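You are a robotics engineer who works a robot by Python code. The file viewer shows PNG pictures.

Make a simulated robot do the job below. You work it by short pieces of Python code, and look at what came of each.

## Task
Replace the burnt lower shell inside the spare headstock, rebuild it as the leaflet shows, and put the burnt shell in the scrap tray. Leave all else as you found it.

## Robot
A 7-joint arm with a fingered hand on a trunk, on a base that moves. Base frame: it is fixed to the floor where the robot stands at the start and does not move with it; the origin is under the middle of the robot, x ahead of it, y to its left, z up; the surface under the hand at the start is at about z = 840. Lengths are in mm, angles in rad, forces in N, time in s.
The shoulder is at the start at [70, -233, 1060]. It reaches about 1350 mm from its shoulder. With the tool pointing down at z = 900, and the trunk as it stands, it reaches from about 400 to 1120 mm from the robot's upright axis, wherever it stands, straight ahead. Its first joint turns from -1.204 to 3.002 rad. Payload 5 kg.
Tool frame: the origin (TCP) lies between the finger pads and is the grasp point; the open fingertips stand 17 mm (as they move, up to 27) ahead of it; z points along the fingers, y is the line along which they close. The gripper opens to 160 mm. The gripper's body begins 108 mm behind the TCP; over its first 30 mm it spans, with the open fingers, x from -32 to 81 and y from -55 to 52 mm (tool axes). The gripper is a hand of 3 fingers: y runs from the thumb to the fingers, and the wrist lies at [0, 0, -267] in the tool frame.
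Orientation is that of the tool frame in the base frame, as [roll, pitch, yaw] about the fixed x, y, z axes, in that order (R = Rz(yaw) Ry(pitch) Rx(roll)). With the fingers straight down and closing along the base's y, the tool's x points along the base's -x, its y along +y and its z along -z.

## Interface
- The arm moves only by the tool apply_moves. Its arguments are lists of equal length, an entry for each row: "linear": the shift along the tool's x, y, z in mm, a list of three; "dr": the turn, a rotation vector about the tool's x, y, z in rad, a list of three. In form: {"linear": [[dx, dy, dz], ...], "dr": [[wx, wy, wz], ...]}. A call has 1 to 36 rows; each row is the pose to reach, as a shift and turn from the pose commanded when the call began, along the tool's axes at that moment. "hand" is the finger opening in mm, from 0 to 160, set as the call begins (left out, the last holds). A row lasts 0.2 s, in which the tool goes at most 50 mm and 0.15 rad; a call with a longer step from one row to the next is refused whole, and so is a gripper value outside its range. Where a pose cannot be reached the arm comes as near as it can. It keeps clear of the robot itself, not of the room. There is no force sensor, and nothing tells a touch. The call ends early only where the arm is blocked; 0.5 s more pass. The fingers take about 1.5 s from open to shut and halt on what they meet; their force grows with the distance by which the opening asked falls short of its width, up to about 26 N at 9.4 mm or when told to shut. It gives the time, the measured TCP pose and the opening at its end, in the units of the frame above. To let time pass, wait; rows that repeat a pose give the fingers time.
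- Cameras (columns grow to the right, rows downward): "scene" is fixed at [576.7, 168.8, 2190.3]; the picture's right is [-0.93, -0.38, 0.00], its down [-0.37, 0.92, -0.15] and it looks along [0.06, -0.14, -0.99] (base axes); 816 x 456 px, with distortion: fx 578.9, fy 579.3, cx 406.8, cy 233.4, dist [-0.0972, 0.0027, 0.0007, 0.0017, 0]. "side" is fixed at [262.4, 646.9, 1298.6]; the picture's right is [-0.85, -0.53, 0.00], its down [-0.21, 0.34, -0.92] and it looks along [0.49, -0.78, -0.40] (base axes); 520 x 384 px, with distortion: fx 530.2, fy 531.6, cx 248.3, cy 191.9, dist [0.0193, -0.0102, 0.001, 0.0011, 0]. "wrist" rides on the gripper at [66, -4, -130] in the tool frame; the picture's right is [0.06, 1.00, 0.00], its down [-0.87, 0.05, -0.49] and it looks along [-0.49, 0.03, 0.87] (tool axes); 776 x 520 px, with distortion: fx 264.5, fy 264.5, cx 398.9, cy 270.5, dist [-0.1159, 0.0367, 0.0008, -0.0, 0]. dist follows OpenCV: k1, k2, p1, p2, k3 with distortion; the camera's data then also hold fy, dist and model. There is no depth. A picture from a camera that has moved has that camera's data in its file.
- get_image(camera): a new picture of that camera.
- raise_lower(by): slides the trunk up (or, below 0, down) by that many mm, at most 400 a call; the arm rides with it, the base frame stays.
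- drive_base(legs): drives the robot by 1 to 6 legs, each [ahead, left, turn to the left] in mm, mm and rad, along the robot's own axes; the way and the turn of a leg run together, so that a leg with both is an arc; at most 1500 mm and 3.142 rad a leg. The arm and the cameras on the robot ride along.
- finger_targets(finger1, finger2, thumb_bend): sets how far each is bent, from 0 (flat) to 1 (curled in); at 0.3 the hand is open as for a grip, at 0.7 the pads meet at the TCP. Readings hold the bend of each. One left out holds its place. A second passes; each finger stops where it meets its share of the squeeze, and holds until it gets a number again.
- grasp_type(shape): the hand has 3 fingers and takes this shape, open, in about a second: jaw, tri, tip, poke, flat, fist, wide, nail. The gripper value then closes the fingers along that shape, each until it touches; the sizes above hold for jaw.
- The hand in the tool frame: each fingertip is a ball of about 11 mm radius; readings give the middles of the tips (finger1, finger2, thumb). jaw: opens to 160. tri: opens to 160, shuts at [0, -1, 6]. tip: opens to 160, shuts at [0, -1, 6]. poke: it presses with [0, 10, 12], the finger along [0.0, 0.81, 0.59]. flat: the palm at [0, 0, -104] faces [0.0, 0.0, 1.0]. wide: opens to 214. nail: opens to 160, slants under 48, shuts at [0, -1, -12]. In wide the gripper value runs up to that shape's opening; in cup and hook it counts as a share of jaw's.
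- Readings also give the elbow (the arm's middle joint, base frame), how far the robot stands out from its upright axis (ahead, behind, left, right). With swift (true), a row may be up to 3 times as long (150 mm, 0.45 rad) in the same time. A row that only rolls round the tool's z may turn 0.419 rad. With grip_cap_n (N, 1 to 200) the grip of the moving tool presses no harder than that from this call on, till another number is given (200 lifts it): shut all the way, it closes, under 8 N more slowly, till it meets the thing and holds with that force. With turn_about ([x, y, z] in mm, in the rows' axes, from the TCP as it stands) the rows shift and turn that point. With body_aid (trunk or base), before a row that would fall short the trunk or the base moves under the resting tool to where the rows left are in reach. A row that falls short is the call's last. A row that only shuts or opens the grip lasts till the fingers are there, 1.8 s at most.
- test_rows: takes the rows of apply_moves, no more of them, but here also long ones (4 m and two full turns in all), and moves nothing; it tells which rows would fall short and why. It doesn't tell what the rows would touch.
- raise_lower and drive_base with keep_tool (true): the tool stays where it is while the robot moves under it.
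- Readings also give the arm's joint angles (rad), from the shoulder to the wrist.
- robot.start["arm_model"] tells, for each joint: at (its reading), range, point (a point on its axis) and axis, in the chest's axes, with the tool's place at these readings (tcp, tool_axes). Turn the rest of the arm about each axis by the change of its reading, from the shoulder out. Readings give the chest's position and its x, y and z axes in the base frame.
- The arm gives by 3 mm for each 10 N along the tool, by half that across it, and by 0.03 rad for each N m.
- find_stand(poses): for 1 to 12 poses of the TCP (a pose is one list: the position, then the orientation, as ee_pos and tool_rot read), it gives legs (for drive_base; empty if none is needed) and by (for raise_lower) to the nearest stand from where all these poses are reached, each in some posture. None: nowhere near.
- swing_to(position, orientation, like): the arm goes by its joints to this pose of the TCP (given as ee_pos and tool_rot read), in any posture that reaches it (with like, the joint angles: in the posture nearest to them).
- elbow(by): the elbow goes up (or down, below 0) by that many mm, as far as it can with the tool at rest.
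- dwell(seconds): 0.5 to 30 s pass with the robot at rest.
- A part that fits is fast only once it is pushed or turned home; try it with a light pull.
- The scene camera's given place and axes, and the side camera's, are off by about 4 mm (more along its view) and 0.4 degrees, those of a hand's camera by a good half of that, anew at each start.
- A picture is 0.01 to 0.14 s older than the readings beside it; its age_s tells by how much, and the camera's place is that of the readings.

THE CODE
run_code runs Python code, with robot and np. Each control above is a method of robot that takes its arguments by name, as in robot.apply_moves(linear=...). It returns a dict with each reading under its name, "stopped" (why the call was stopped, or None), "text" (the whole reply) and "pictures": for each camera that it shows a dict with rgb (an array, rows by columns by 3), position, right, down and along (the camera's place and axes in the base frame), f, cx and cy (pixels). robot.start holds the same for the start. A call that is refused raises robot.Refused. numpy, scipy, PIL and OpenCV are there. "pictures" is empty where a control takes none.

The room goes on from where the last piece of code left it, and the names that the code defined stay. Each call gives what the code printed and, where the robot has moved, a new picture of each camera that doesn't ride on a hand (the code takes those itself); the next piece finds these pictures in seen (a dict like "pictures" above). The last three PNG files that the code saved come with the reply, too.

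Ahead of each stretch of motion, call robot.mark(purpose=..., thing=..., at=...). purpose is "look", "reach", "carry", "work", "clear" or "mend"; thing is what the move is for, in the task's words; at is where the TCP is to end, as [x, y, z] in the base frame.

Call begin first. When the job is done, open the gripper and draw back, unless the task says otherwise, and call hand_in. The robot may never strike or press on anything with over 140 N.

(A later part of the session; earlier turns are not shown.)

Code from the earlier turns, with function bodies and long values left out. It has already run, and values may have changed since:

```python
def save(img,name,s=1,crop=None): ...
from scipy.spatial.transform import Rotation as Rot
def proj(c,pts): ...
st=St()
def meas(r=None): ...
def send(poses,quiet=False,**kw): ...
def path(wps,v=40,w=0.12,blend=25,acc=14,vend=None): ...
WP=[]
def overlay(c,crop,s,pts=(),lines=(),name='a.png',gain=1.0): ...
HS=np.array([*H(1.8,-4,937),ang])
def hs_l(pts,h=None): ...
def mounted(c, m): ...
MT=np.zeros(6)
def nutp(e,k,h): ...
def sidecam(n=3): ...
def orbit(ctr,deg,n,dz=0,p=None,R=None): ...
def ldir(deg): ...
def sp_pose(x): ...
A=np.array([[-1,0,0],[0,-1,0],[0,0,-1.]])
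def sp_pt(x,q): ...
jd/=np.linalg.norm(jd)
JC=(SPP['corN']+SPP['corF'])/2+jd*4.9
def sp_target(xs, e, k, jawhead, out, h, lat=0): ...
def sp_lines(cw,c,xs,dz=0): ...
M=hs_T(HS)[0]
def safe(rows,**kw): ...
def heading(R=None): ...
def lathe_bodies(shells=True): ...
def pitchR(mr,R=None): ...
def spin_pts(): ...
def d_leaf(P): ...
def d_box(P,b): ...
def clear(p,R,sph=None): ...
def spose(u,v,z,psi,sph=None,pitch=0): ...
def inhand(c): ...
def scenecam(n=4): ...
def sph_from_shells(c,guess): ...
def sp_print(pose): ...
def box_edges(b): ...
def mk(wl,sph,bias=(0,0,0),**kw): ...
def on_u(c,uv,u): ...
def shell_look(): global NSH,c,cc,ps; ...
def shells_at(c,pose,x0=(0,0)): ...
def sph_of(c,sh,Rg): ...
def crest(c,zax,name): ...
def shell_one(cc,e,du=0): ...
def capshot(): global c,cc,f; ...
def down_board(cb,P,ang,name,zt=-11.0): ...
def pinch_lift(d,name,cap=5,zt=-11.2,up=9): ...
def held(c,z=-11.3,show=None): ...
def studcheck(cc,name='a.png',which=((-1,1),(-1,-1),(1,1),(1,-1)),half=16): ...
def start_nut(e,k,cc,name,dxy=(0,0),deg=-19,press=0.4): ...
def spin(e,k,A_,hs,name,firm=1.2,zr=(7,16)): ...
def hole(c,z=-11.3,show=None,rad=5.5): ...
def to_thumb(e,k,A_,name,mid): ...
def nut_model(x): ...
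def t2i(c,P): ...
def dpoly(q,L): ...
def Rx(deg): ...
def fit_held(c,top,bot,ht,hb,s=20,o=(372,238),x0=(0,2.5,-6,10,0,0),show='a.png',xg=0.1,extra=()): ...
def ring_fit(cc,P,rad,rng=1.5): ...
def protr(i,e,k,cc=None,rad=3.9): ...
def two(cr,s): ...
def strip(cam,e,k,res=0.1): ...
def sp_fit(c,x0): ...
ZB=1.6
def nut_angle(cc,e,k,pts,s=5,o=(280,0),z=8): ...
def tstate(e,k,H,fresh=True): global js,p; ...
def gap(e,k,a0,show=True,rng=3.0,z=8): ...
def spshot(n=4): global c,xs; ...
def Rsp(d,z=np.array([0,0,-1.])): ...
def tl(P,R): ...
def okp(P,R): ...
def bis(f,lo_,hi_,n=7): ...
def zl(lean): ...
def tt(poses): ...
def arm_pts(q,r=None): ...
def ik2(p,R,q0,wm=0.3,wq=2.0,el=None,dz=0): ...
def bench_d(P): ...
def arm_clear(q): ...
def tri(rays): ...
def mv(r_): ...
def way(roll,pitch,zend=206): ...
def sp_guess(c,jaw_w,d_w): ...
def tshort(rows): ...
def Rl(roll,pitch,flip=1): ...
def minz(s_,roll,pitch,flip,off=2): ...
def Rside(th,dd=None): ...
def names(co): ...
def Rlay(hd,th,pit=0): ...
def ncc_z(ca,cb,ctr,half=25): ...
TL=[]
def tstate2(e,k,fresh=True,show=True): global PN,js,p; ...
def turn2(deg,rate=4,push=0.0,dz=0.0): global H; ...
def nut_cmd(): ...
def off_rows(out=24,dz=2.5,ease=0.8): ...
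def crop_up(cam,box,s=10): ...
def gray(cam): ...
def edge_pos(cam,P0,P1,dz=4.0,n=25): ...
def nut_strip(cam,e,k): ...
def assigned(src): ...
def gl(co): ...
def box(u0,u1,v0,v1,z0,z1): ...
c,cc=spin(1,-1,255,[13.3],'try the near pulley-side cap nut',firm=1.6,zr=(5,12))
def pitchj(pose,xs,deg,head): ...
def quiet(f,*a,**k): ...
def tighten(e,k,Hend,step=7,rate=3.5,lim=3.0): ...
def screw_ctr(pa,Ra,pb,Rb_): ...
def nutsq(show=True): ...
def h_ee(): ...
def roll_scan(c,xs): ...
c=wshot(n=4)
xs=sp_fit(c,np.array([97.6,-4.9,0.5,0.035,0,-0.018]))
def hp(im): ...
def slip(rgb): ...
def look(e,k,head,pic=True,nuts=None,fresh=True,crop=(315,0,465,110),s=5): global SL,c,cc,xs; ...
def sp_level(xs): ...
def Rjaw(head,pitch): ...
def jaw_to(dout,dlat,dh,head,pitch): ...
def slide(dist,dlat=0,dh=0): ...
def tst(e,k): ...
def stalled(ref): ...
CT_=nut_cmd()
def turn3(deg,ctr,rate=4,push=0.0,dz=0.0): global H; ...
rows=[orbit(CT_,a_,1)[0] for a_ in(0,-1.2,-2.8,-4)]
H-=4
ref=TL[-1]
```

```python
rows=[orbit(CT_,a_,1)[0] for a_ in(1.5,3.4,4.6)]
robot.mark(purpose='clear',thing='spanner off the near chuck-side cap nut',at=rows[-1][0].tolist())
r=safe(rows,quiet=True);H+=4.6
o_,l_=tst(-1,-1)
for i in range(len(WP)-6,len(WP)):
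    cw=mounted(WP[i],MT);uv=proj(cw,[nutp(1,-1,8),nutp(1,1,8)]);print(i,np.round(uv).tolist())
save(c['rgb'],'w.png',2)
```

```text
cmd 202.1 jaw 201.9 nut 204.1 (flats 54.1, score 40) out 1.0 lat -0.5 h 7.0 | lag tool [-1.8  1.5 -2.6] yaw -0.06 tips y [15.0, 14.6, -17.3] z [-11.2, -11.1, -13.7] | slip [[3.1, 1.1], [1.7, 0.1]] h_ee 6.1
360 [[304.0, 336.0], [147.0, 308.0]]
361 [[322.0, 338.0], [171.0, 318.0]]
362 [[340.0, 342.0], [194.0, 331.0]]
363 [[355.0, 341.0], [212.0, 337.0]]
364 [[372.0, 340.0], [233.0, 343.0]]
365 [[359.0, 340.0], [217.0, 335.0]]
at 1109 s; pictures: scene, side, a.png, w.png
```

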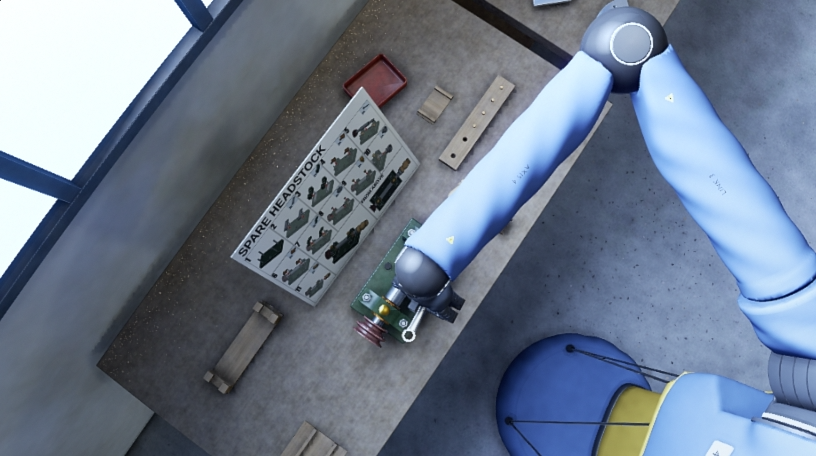

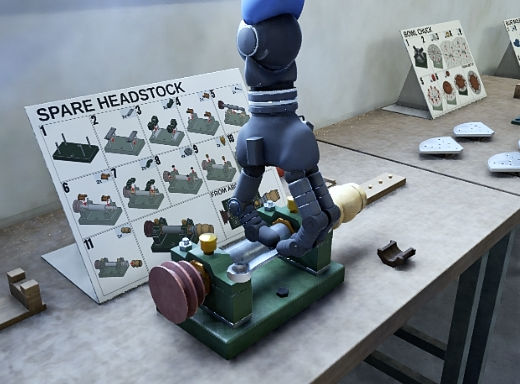

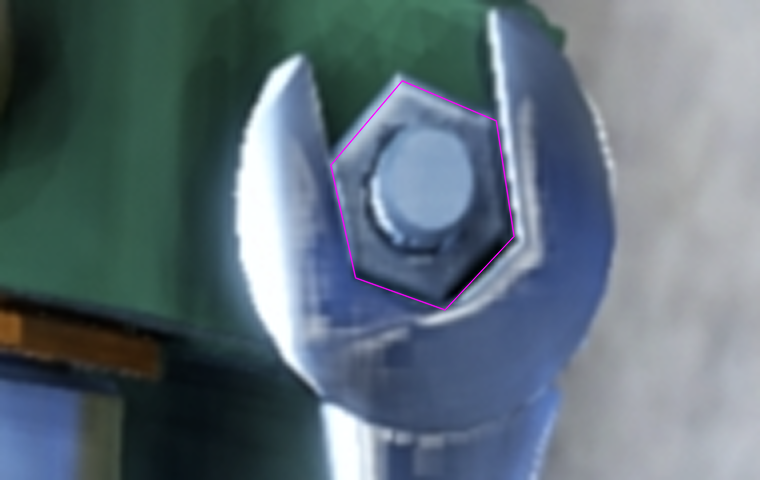

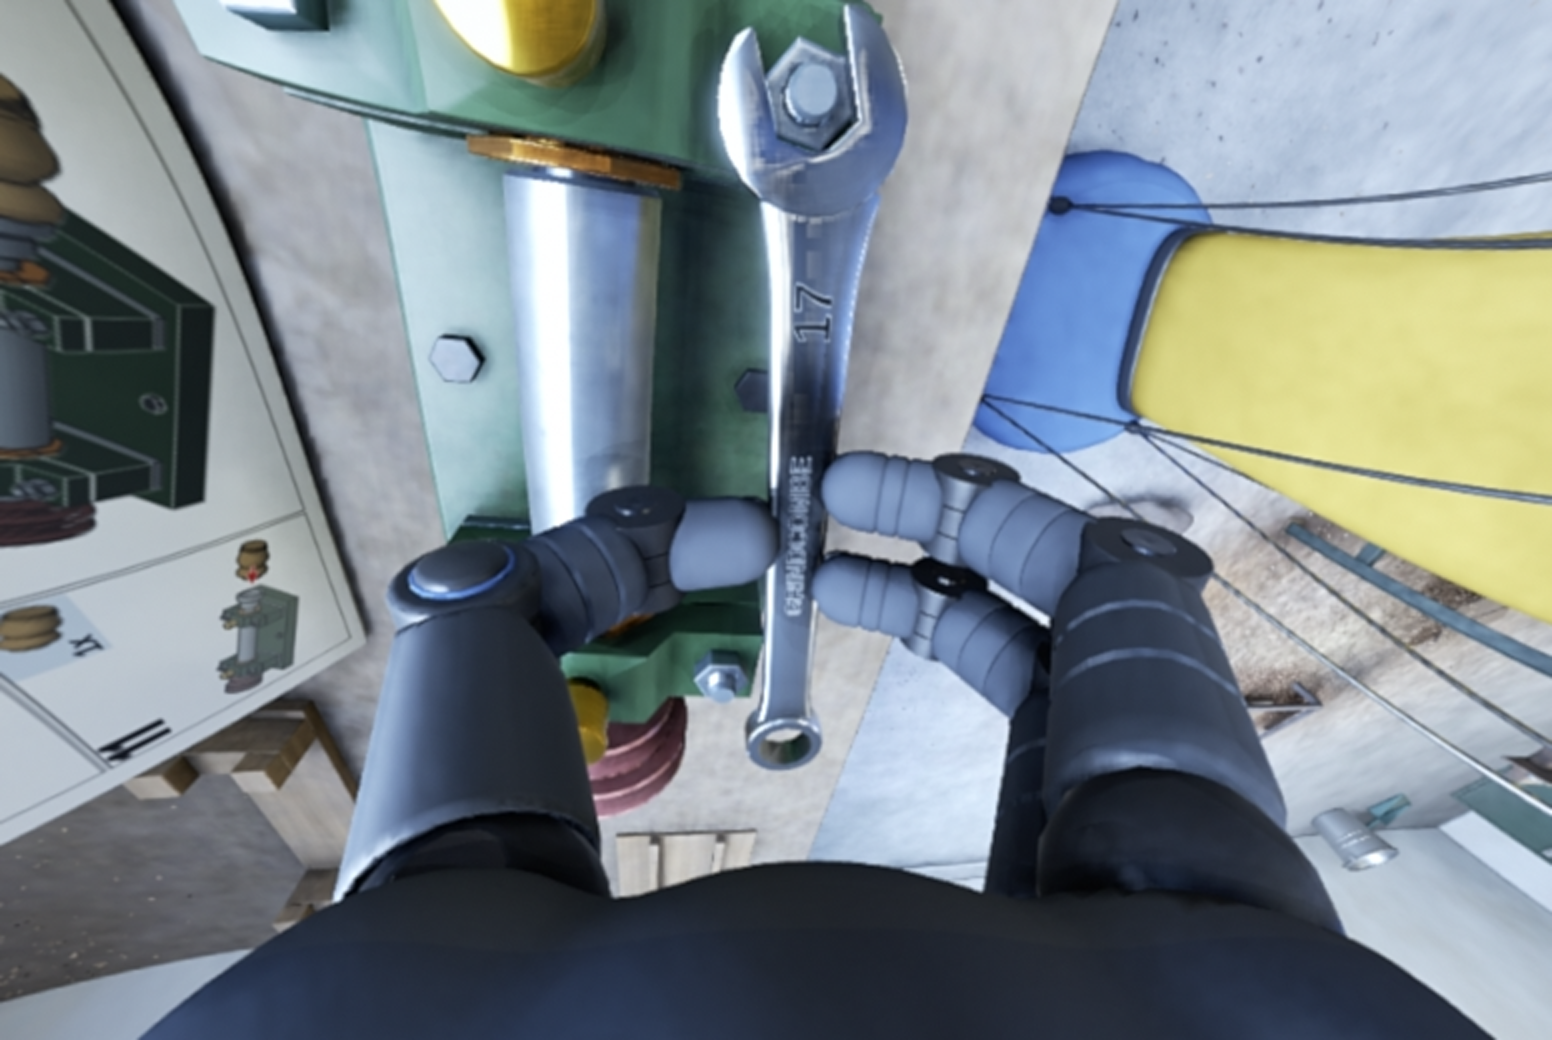

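View /dev/null

```text
Cannot view /dev/null: it is not a regular file (a FIFO, device or socket).
```

```python
import inspect
import linecache
p0=st.p.copy();Hd=203.0
robot.mark(purpose='clear',thing='spanner off the near chuck-side cap nut',at=(p0-ldir(Hd)*25).tolist())
ring=lambda P,R:hs_l(P+R@sp_pt(xs,JC)+(R@sp_pose(xs)[0]@A@jd)*-184)
print('ring',ring(st.p,st.R),ring(p0-ldir(Hd)*25,st.R))
r=send([(p0-ldir(Hd)*k_-M[:,1]*0.0,st.R) for k_ in(1.5,4,6.5,8)],quiet=True)
js,p=nutsq();print(SL,h_ee())
```

```text
ring [  86.   -116.98   14.69] [ 109.01 -126.75   14.69]
  xs [96.9 -3.9  1.5] [ 9.5 -0.  -0.9] jaw [ 8.9 -0.7  7.4 -0.1] tips [[15.4, 15.0, -11.2], [-15.3, 14.6, -11.1], [0.2, -17.3, -13.7]] 7.4 ee z 14.3
[(np.float64(1.7), np.float64(1.1), 0.72), (np.float64(1.0), np.float64(0.1), 0.51)] 7.457265941656237
at 1110 s; pictures: scene, side, a.png
```

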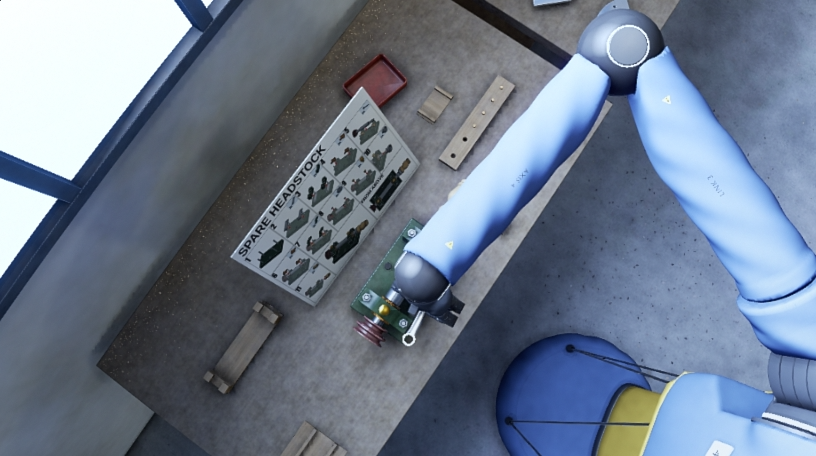

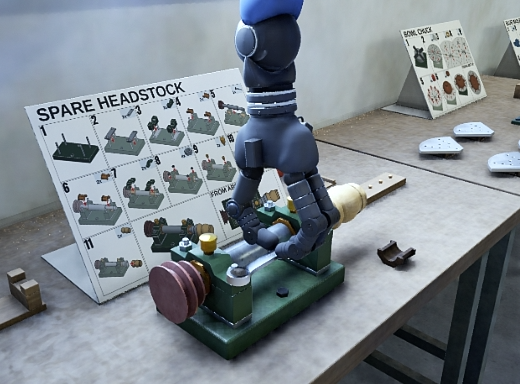

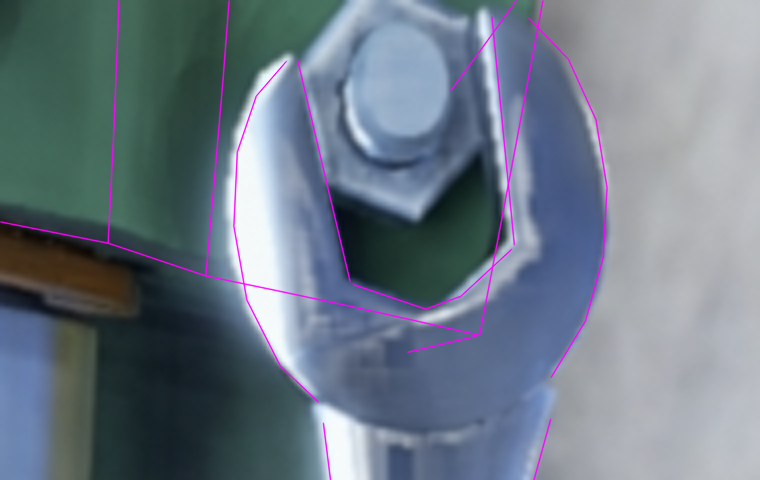

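```python
p1=st.p.copy()
Hn=208.7
up=pitchj(sp_target(sp_level(xs),1,-1,Hn,22,40),xs,4,Hn)
print(hs_l(up[0]),heading(up[1])%360)
rows=[(p1-ldir(Hd)*k_+[0,0,z_],st.R) for k_,z_ in((3,0),(8,0.2),(13,0.6),(17,2))]
pe_=rows[-1][0];stp=st.p;st.p=pe_
rows+=path([(pe_-ldir(Hd)*4+[0,0,34],st.R,14),(up[0],up[1],26)],v=26,acc=7,blend=16,w=0.10)
st.p=stp
print([np.round(hs_l(P+R2@sp_pt(xs,JC))).astype(int).tolist() for P,R2 in rows])
robot.mark(purpose='carry',thing='spanner to the near pulley-side cap nut',at=up[0].tolist())
r=safe(rows);H=Hn;E0,K0=1,-1
js,p=look(1,-1,H,nuts=(),crop=(280,0,520,140),pic=False)
print('ee z',st.last['ee_pos'][2]-HS[2],h_ee())
g=gap(1,-1,58)
```

```text
[197.28 -83.73  48.6 ] 103.53014263638724
[[-75, -53, 4], [-70, -55, 4], [-65, -57, 4], [-62, -58, 6], [-61, -58, 11], [-60, -59, 23], [-56, -59, 33], [-47, -60, 39], [-27, -60, 40], [-2, -59, 40], [22, -59, 40], [47, -59, 40], [70, -59, 40], [88, -59, 40], [99, -59, 40], [104, -59, 40]]
t 1113.8 pos [563.  300.7 985.5] H [200.51 -90.37 985.5 ] err [-1.85  2.77  1.85] rot err [-0.  -6.7 -2.7] open 7.3 stop None
   tips [[15.4, 15.0, -11.2], [-15.3, 14.6, -11.1], [0.2, -17.3, -13.7]] q [1.785, 0.297, -1.901, 1.805, -1.215, 0.278, -0.08]
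spanner in hand [96.93 -3.84  1.49] [ 9.5  -0.01 -1.03] 0.41 296 slip px [(np.float64(1.4), np.float64(1.0), 0.66), (np.float64(0.8), np.float64(0.1), 0.4)]
  fit: tcp shift [-1.35  0.72 -0.73] rot [-1.83 -0.46  2.46] n 65 md 0.34
jaw: out, lateral, height, angle [23.56 -0.16 42.45  0.11]
ee z 50.45407680614824 43.46321983797416
  nut flats 53.2 (score 27, off [ 0.3 -1.2]) -> jaw heading wanted 203.2; out, lat, h, angle [24.23 -1.8  43.01  5.45] ee z 50.5
at 1114 s; pictures: scene, side, a.png
```

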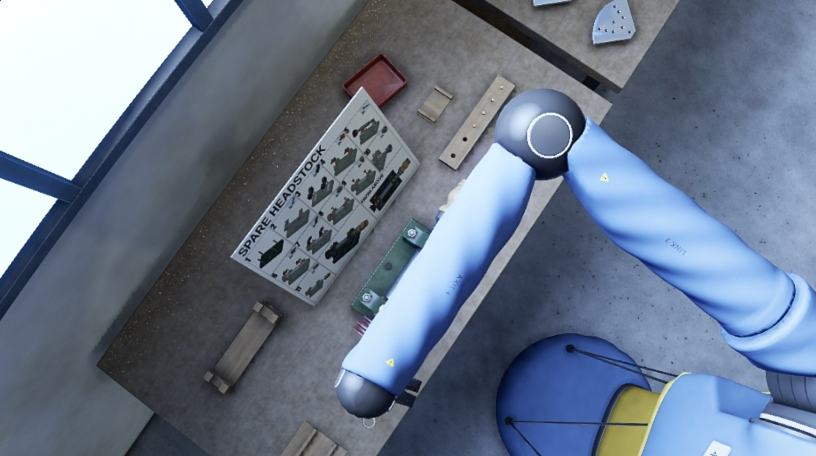

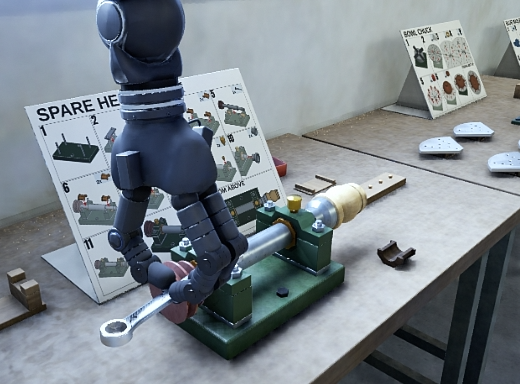

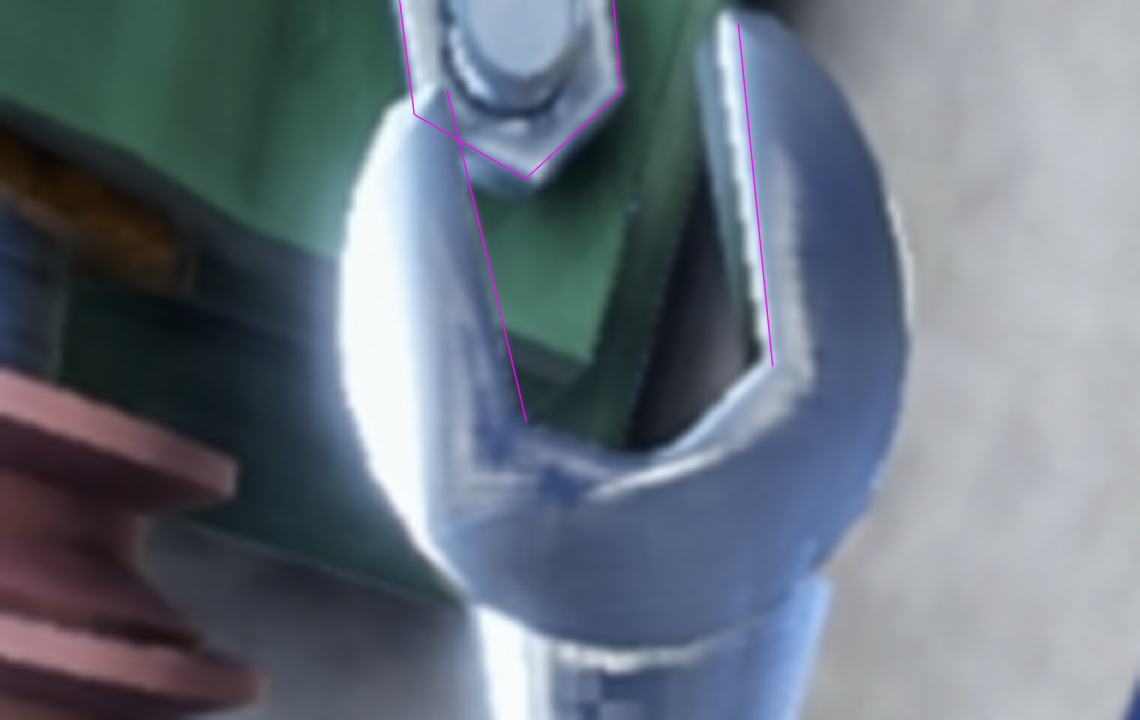

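```python
H=206.0;PITCH=4
t1=jaw_to(0.2,0.9,6.9-43.3,H,PITCH)
print(hs_l(t1[0]),np.degrees(Rot.from_matrix(t1[1]@st.R.T).magnitude()))
robot.mark(purpose='work',thing='spanner on the near pulley-side cap nut',at=t1[0].tolist())
r=safe(path([(t1[0]+[0,0,18],t1[1],10),(t1[0]+[0,0,6],t1[1],8),(t1[0],t1[1],4)],v=12,w=0.05,acc=5,blend=5),quiet=True)
js,p=look(1,-1,H,nuts=(),crop=(280,0,520,140),pic=False)
print('ee z',st.last['ee_pos'][2]-HS[2],h_ee())
g=gap(1,-1,56)
s_=sidecam(10);overlay(s_,(185,245,285,315),11,lines=sp_lines(cc,s_,xs,ZB)[:2],name='b.png')
```

```text
[198.99 -78.35  12.19] 2.8453064451129286
spanner in hand [96.9  -3.93  1.49] [ 9.5 -0.  -1. ] 0.42 287 slip px [(np.float64(1.4), np.float64(1.0), 0.69), (np.float64(0.7), np.float64(0.1), 0.42)]
  fit: tcp shift [-0.5   0.14  0.73] rot [-0.7   0.2   1.07] n 44 md 0.26
jaw: out, lateral, height, angle [23.61 -0.24  8.88  0.27]
ee z 13.854076806148214 6.454989729097383
  nut flats 54.8 (score 12, off [ 0.  -1.2]) -> jaw heading wanted 204.8; out, lat, h, angle [23.62  0.32  8.08  1.44] ee z 13.9
at 1115 s; pictures: scene, side, a.png, b.png
```

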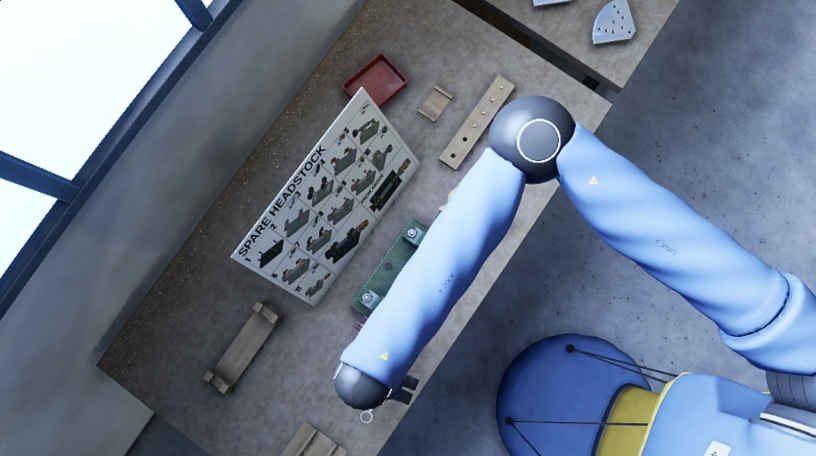

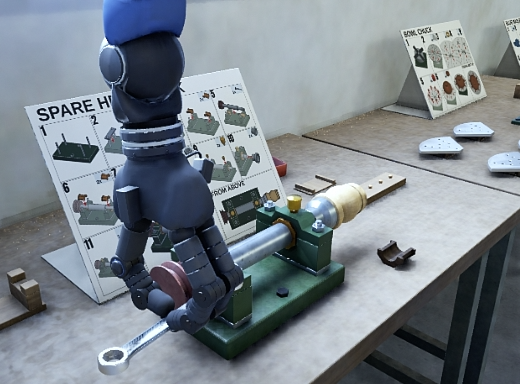

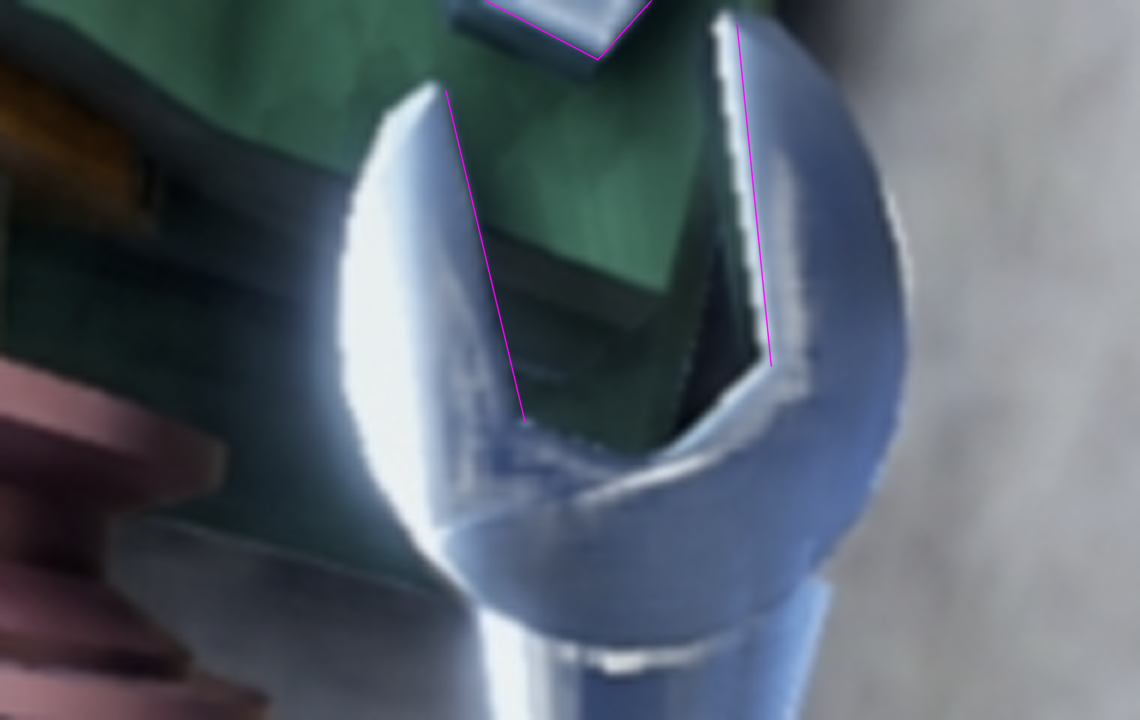

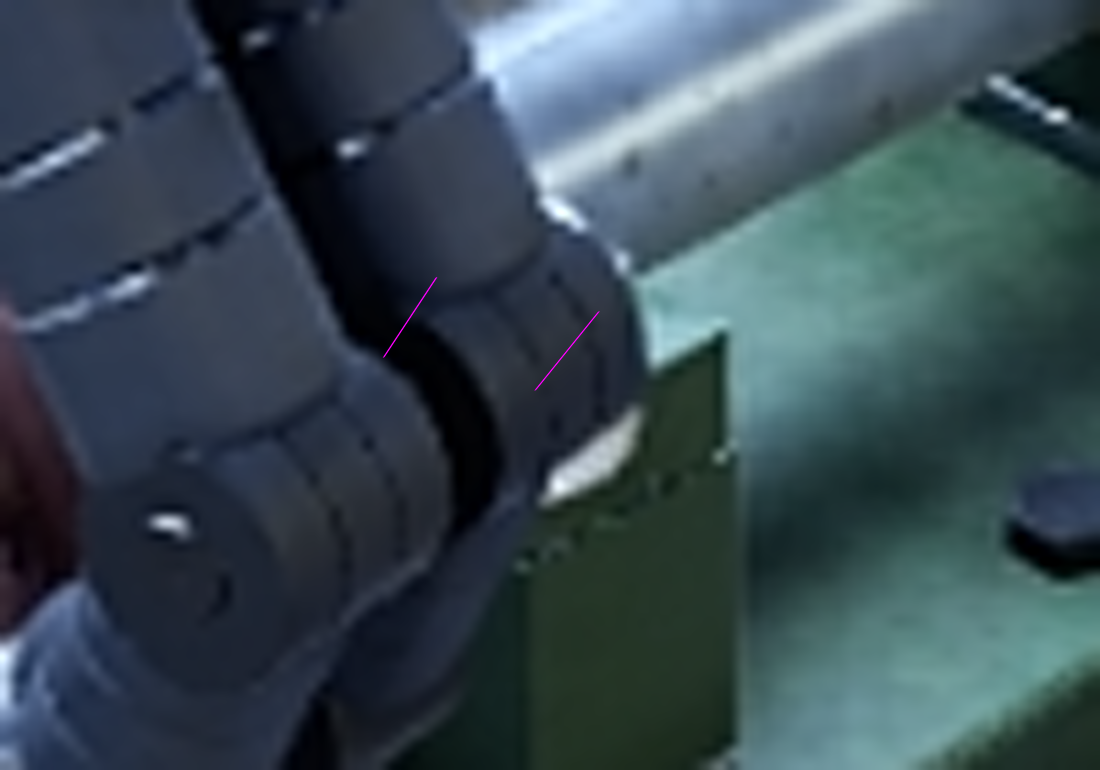

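```python
slide(21.6,0.0,-0.2)
o_,l_=tst(1,-1)
print(hs_l(nut_cmd()))
```

```text
cmd 206.0 jaw 206.3 nut 207.2 (flats 57.2, score 45) out 3.7 lat 1.8 h 8.1 | lag tool [-3.2  0.3 -1.3] yaw -0.01 tips y [15.0, 14.6, -17.2] z [-11.2, -11.1, -11.5] | slip [[2.7, 1.7], '?'] h_ee 5.8
[ 81.75 -47.57   4.75]
at 1117 s; pictures: scene, side, a.png
```

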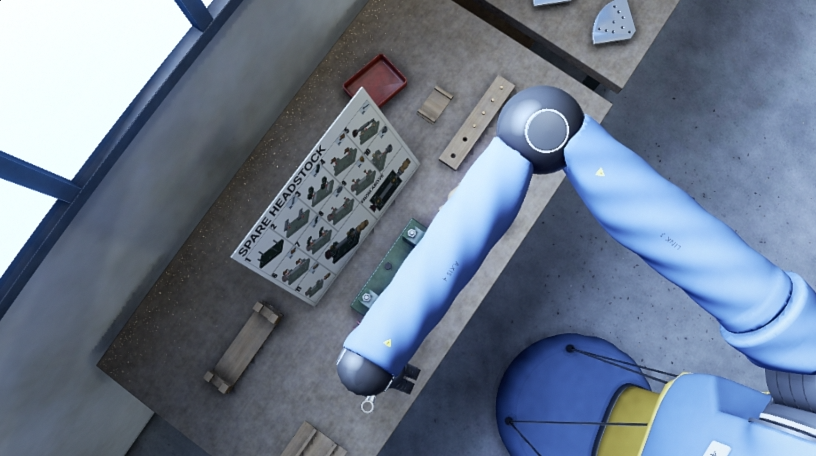

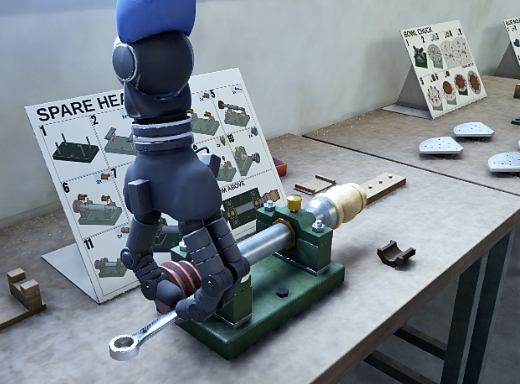

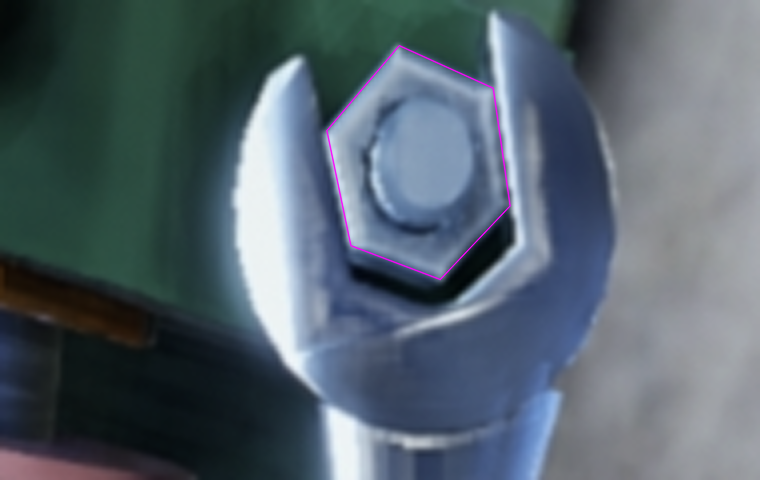

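```python
print(roll_scan(c,xs),xs[:3],np.degrees(xs[3:]),SL)
save(np.concatenate([WP[i]['rgb'][0:400,340:470] for i in (353,len(WP)-4,len(WP)-3,len(WP)-2,len(WP)-1)],1),'a.png',2.5)
s_=sidecam(10);overlay(s_,(95,245,285,375),6,lines=sp_lines(cc,s_,xs,ZB),name='b.png')
```

```text
[(-6, np.float64(0.415), 317, np.float64(3.3)), (0, np.float64(0.447), 319, np.float64(3.6)), (4, np.float64(0.408), 326, np.float64(2.3)), (8, np.float64(0.371), 342, np.float64(1.8)), (12, np.float64(0.383), 341, np.float64(0.3)), (16, np.float64(0.397), 322, np.float64(2.2)), (22, np.float64(0.394), 311, np.float64(0.2))] [96.55 -4.75  1.51] [ 9.5  -0.01 -1.3 ] [(np.float64(2.7), np.float64(1.7), 0.62), (np.float64(0.3), np.float64(0.1), 0.32)]
at 1120 s; pictures: a.png, b.png
```

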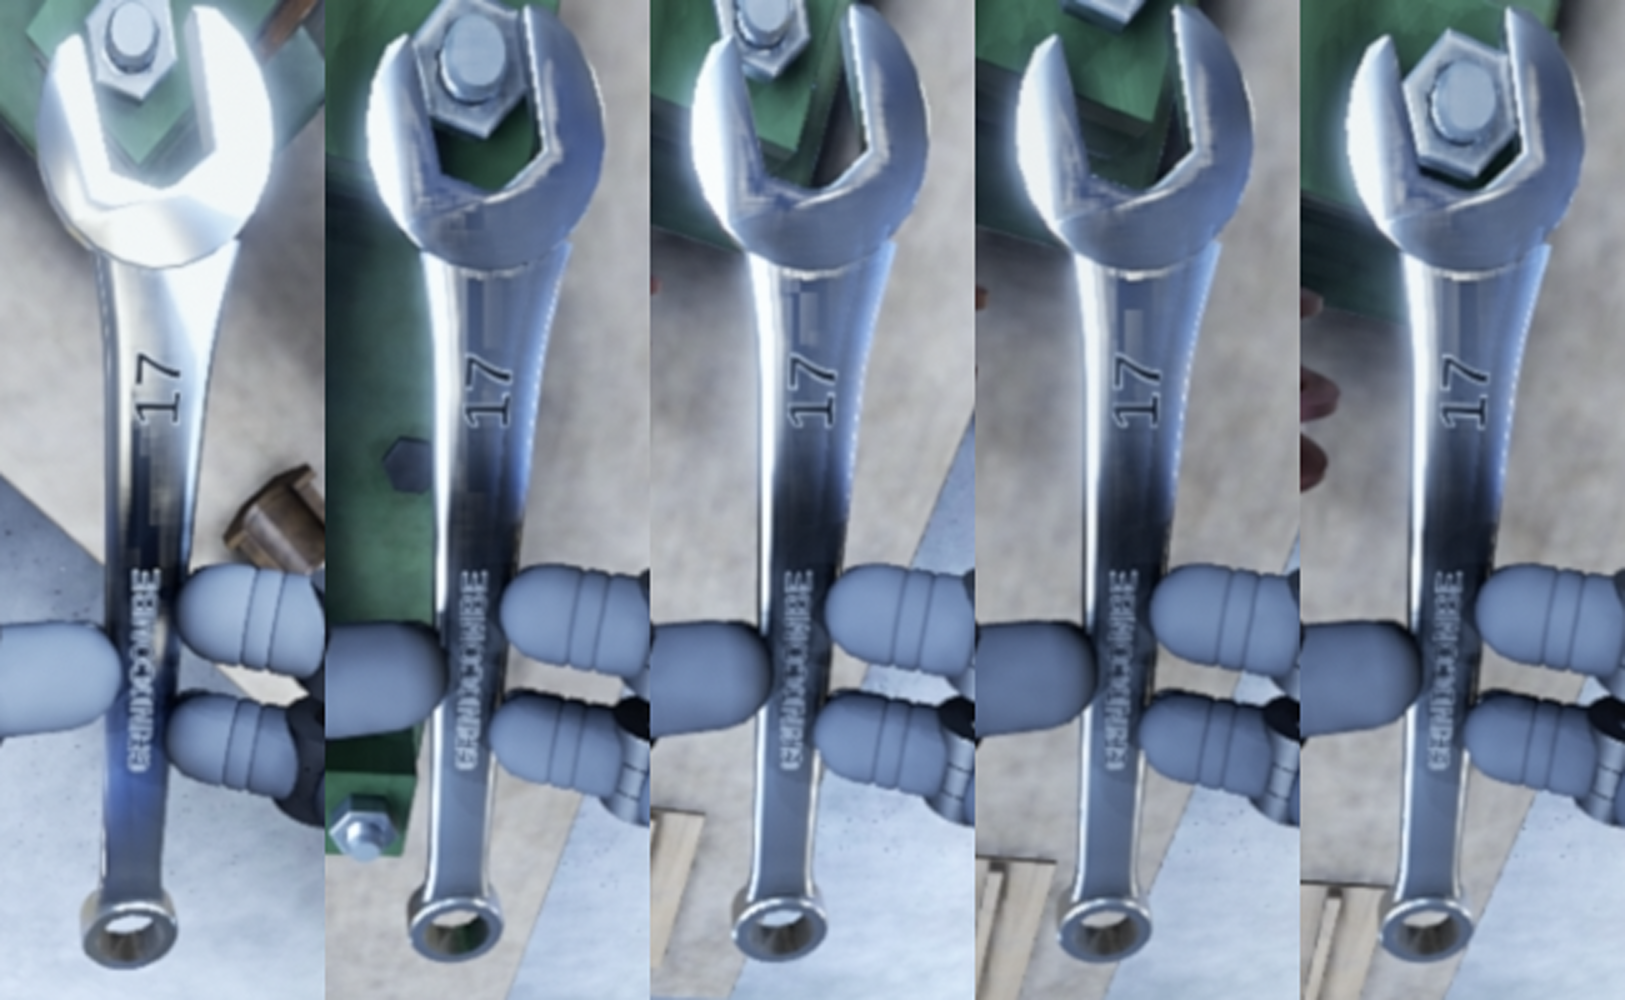

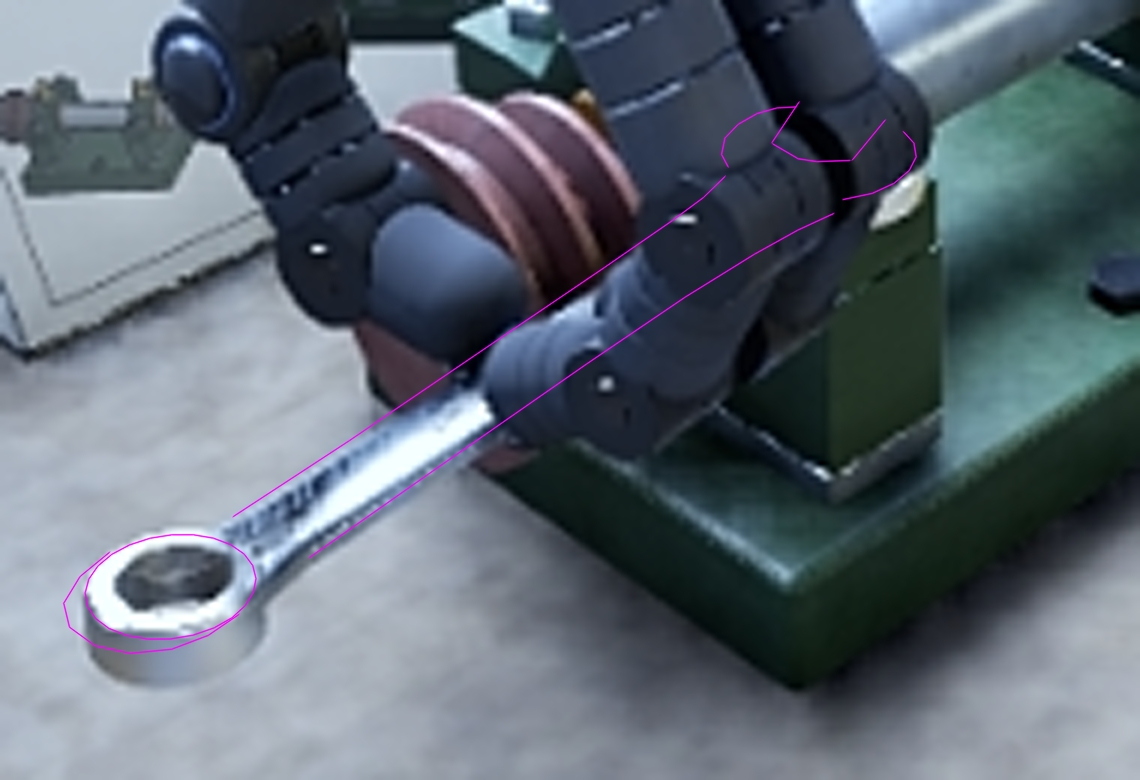

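```python
CT_=0.5*(nut_cmd()+(PN-np.array([-2,1,0])));print(hs_l(CT_),hs_l(PN))
ref=TL[-1]
robot.mark(purpose='work',thing='tighten the near pulley-side cap nut',at=orbit(CT_,-12,1)[0][0].tolist())
for i,d_ in enumerate((5,3.5,3.5)):
    turn3(-d_,CT_,rate=3);o_,l_=tst(1,-1)
    t=TL[-1];dy=np.mean([t['tips'][j][1]-ref['tips'][j][1] for j in(0,1)])+t['err'][1]-1.3
    print('  give',round(dy,1))
    if dy>5.0: break
```

```text
[ 82.98 -46.03   6.37] [ 84.75 -46.66   8.  ]
  cmd 201.0 jaw 202.3 nut 207.0 (flats 57.0, score 46) out 3.7 lat -2.8 h 5.1 | lag tool [-3.1  7.   0.5] yaw 0.84 tips y [16.0, 17.4, -16.2] z [-9.8, -11.3, -12.3] | slip [[-0.1, 2.0], '?'] h_ee 4.5
  give 7.6
at 1121 s; pictures: scene, side, a.png
```

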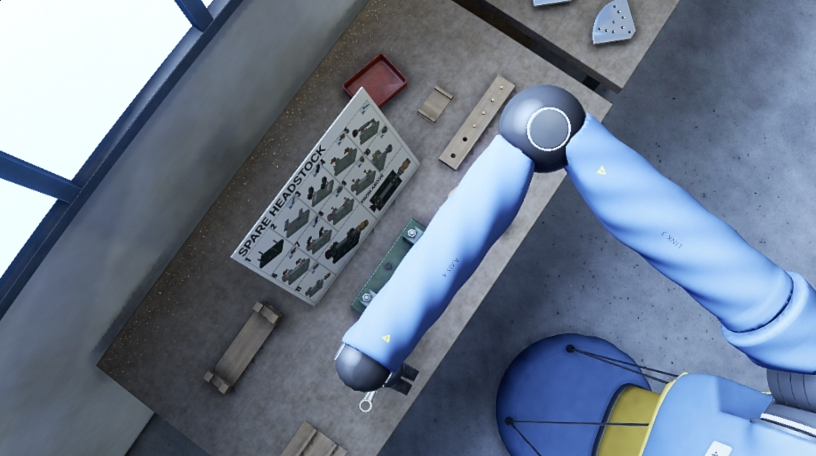

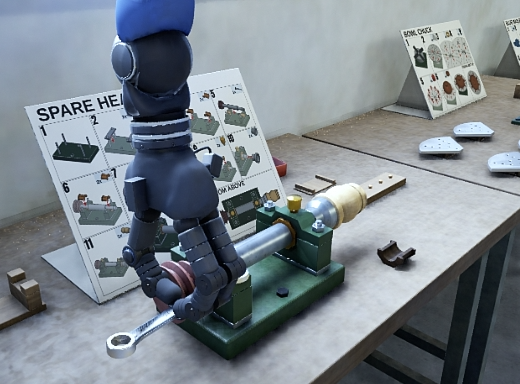

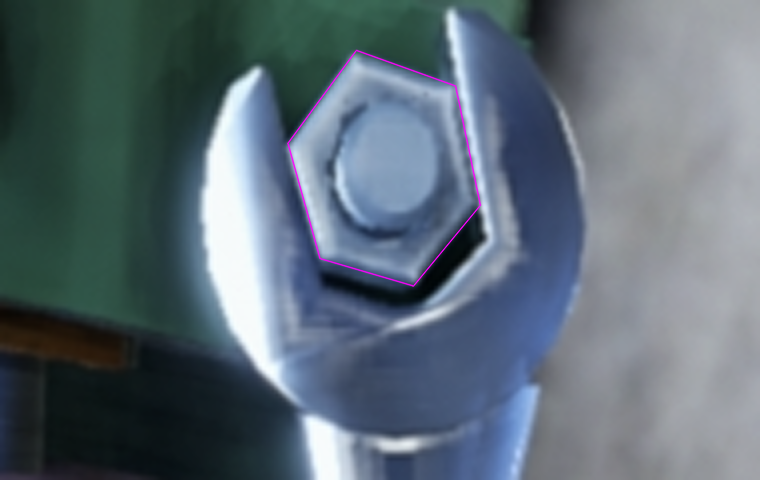

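```python
out_=[]
for i,(P_,R_,r_) in enumerate(st.log):
    if 'ee_pos' not in r_ or r_['t']>520: continue
    l_=hs_l(P_)
    if r_.get('opening',99)<16 and -5<l_[2]<32 and abs(l_[0])<260 and abs(l_[1])<180:
        pe,Re=meas(r_);J=hs_l(P_+R_@np.array([97,-4,0]))
        out_.append('%d t%.0f hd %.0f J(%.0f,%.0f,%.0f) lag %s yaw %.2f op %.1f tips %s'%(i,r_['t'],heading(R_)%360,*J,np.round(R_.T@(pe-P_),1),np.degrees(Rot.from_matrix(Re@R_.T).as_rotvec()[2]),r_['opening'],[x[1] for x in r_['fingertips']]))
print(len(out_));print('\n'.join(out_[:130]))
```

```text
56
3 t17 hd 22 J(42,-143,18) lag [-0.8 -1.2  0. ] yaw 0.17 op 8.5 tips [6.6, 19.4, -17.7]
4 t18 hd 22 J(42,-143,19) lag [-0.5 -1.5  1.3] yaw -0.23 op 7.3 tips [5.1, 18.8, -16.0]
6 t20 hd 22 J(42,-143,20) lag [-0.4 -0.7  1.7] yaw 0.17 op 12.5 tips [5.1, 18.5, -17.7]
8 t23 hd 22 J(42,-143,21) lag [-0.6 -1.5  1.5] yaw -0.06 op 7.3 tips [-2.3, 19.7, -15.2]
9 t24 hd 50 J(2,-111,21) lag [-0.7 -4.5  2.6] yaw -8.92 op 7.3 tips [-6.3, 23.6, -16.8]
41 t90 hd 104 J(-63,-61,21) lag [ 1.  -0.6  0.5] yaw 0.21 op 6.5 tips [13.7, 14.0, -17.3]
42 t92 hd 104 J(-66,-63,5) lag [1.4 0.2 2.2] yaw 0.24 op 6.5 tips [13.7, 14.0, -17.3]
43 t94 hd 104 J(-84,-52,5) lag [-0.5 -0.1  1.2] yaw 0.32 op 6.4 tips [13.7, 14.0, -17.3]
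44 t95 hd 119 J(-86,-52,5) lag [-2.8  0.6  1.4] yaw 0.05 op 5.9 tips [12.9, 13.0, -17.3]
45 t99 hd 224 J(-88,-46,6) lag [-3.6  0.4  2.1] yaw 0.70 op 6.2 tips [12.9, 13.0, -17.3]
46 t103 hd 163 J(83,-74,18) lag [-0.7 -1.3  3. ] yaw 0.35 op 5.2 tips [13.9, 14.3, -17.3]
47 t104 hd 163 J(82,-72,5) lag [ 0.3 -0.   2.7] yaw 0.07 op 5.2 tips [13.9, 14.3, -17.3]
48 t106 hd 163 J(83,-52,5) lag [0.3 1.2 1.4] yaw -0.01 op 5.2 tips [13.9, 14.3, -17.3]
49 t109 hd 224 J(81,-48,5) lag [-2.   0.6  1.3] yaw 0.53 op 5.6 tips [12.4, 14.3, -17.3]
50 t116 hd 43 J(108,59,18) lag [ 0.1 -0.   1.2] yaw 0.37 op 5.6 tips [13.8, 14.3, -17.3]
51 t117 hd 44 J(106,57,4) lag [ 0.2 -0.8  1.6] yaw -0.02 op 5.6 tips [13.8, 14.3, -17.3]
52 t118 hd 44 J(87,47,4) lag [-2.1 -0.6  2. ] yaw -0.02 op 5.5 tips [13.8, 14.3, -17.3]
53 t121 hd 82 J(85,46,4) lag [-2.1 -0.4  0.4] yaw -0.38 op 5.6 tips [13.8, 14.3, -17.3]
54 t124 hd 45 J(-65,60,18) lag [ 0.6 -0.9 -0.3] yaw 0.25 op 5.7 tips [13.8, 14.3, -17.3]
55 t125 hd 45 J(-66,58,3) lag [0.4 0.2 0.6] yaw 0.19 op 5.7 tips [13.8, 14.3, -17.3]
56 t127 hd 45 J(-84,47,4) lag [-2.1  0.1 -0. ] yaw 0.03 op 5.8 tips [13.8, 14.3, -17.3]
57 t129 hd 85 J(-86,47,4) lag [-1.8  0.4  0.8] yaw 0.09 op 6.1 tips [13.8, 13.5, -17.3]
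99 t308 hd 160 J(-112,44,6) lag [-0.5  0.2  0.2] yaw -0.10 op 3.7 tips [12.0, 9.8, -15.0]
100 t309 hd 160 J(-112,44,12) lag [ 0.6 -0.3  1.7] yaw -0.10 op 1.7 tips [11.1, 8.8, -15.0]
101 t311 hd 160 J(-112,44,14) lag [ 1.4 -0.2  2.7] yaw -0.10 op 0.7 tips [9.7, 8.2, -15.0]
102 t312 hd 160 J(-112,44,14) lag [ 1.5 -0.3  2.5] yaw -0.10 op 0.8 tips [10.0, 8.2, -15.0]
108 t330 hd 191 J(-60,141,3) lag [0.8 0.3 2. ] yaw -0.09 op 7.7 tips [12.2, 14.5, -17.1]
109 t331 hd 191 J(-60,141,10) lag [ 0.4 -0.3  0.8] yaw -0.09 op 5.9 tips [10.4, 14.9, -14.6]
111 t334 hd 191 J(-60,140,3) lag [1.2 0.3 1. ] yaw -0.09 op 8.2 tips [11.3, 17.5, -18.1]
112 t335 hd 211 J(-29,126,4) lag [ 1.9 -0.4  1.7] yaw -0.15 op 3.7 tips [5.8, 14.6, -15.2]
113 t336 hd 211 J(-29,126,10) lag [ 1.7 -0.7  0.8] yaw -0.15 op 0.0 tips [2.5, 12.1, -11.8]
115 t339 hd 211 J(-30,126,3) lag [1.4 1.4 1.7] yaw -0.27 op 5.4 tips [10.6, 13.6, -16.5]
116 t341 hd 211 J(-30,126,10) lag [ 0.5 -0.   1.6] yaw -0.27 op 3.1 tips [10.3, 10.9, -15.4]
122 t356 hd 32 J(28,-127,1) lag [-0.7  0.3  0.8] yaw 0.30 op 14.8 tips [21.9, 14.8, -16.9]
123 t357 hd 32 J(28,-127,8) lag [-1.  -0.3  1.7] yaw 0.30 op 7.6 tips [18.6, 10.3, -14.0]
125 t361 hd 32 J(28,-127,3) lag [0.1 1.4 1.9] yaw 0.36 op 3.6 tips [12.5, 10.0, -14.8]
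126 t362 hd 32 J(28,-127,10) lag [0.9 0.6 0.9] yaw 0.36 op 1.7 tips [12.5, 9.6, -14.3]
133 t377 hd 330 J(127,-41,3) lag [-1.1  0.6  0.4] yaw 0.14 op 3.8 tips [11.0, 10.7, -16.2]
134 t378 hd 330 J(127,-41,10) lag [-0.9 -0.6  4. ] yaw 0.14 op 1.4 tips [10.3, 10.7, -14.3]
135 t379 hd 348 J(98,-50,10) lag [-1.3  0.1  4. ] yaw 0.24 op 0.0 tips [10.3, 9.9, -14.3]
136 t380 hd 354 J(88,-51,10) lag [-1.2 -0.1  3.9] yaw 0.03 op 0.1 tips [10.3, 9.9, -14.3]
138 t383 hd 327 J(132,-39,5) lag [-1.7 -0.6  2. ] yaw 0.22 op 6.6 tips [13.6, 12.5, -16.1]
139 t384 hd 351 J(93,-51,8) lag [-1.2 -1.1  2.6] yaw 0.34 op 2.3 tips [9.7, 10.8, -15.8]
140 t385 hd 351 J(93,-51,12) lag [-1.3 -1.2  4.7] yaw 0.11 op 0.8 tips [11.0, 11.2, -12.9]
143 t392 hd 330 J(127,-41,3) lag [0.5 0.8 1.1] yaw -0.03 op 4.2 tips [10.4, 10.8, -14.0]
144 t393 hd 330 J(127,-41,12) lag [-0.2 -3.1  3.5] yaw 0.02 op 0.0 tips [7.9, 2.2, -10.9]
146 t396 hd 330 J(127,-41,3) lag [-0.1 -0.8  2. ] yaw 0.02 op 3.7 tips [10.8, 10.8, -14.5]
147 t397 hd 330 J(127,-41,11) lag [-0.5 -0.6  4. ] yaw 0.02 op 0.7 tips [11.4, 11.1, -14.2]
148 t398 hd 330 J(127,-41,9) lag [1.  2.  0.5] yaw 0.02 op 12.3 tips [18.8, 18.7, -22.5]
157 t417 hd 337 J(116,-45,4) lag [-0.2  0.1  0.6] yaw 0.30 op 4.7 tips [11.4, 12.3, -16.4]
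158 t418 hd 337 J(116,-45,11) lag [-0.1 -0.5  5.9] yaw 0.30 op 1.4 tips [10.6, 11.6, -13.3]
159 t419 hd 354 J(88,-50,11) lag [ 0.6 -1.3  4.5] yaw 0.15 op 0.0 tips [9.2, 10.8, -13.6]
161 t422 hd 318 J(144,-31,7) lag [-0.2  0.3  1.6] yaw 0.22 op 7.0 tips [11.7, 12.9, -15.1]
162 t424 hd 354 J(87,-51,11) lag [-1.  -1.5  1.7] yaw 0.43 op 0.5 tips [8.8, 8.3, -13.9]
164 t427 hd 326 J(133,-38,3) lag [0.1 0.8 0.1] yaw 0.18 op 5.4 tips [11.0, 13.4, -14.8]
165 t429 hd 353 J(89,-50,8) lag [-0.8 -1.2  2. ] yaw 0.23 op 3.5 tips [11.0, 11.0, -14.2]
at 1121 s; pictures: none, as the robot has not moved
```

```python
rows=[orbit(CT_,a_,1)[0] for a_ in(1.6,3.8,5.3)]
robot.mark(purpose='clear',thing='spanner off the near pulley-side cap nut',at=rows[-1][0].tolist())
r=safe(rows,quiet=True);H+=5.3
o_,l_=tst(1,-1)
print(roll_scan(c,xs),xs[:3],np.degrees(xs[3:]),SL)
```

```text
cmd 206.3 jaw 206.3 nut 207.8 (flats 57.8, score 42) out 1.1 lat -0.3 h 7.2 | lag tool [-2.1  0.1 -2.3] yaw -0.20 tips y [14.3, 14.7, -17.2] z [-10.8, -11.6, -11.7] | slip [[2.5, 2.1], '?'] h_ee 5.9
[(-6, np.float64(0.414), 300, np.float64(4.5)), (0, np.float64(0.412), 322, np.float64(5.3)), (4, np.float64(0.415), 328, np.float64(2.3)), (8, np.float64(0.415), 345, np.float64(1.3)), (12, np.float64(0.403), 348, np.float64(0.1)), (16, np.float64(0.355), 348, np.float64(-1.9)), (22, np.float64(0.395), 314, np.float64(-3.8))] [96.4  -3.37  1.48] [ 9.5  -0.   -0.98] [(np.float64(2.5), np.float64(2.1), 0.68), (np.float64(1.7), np.float64(0.8), 0.4)]
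at 1122 s; pictures: scene, side, a.png
```

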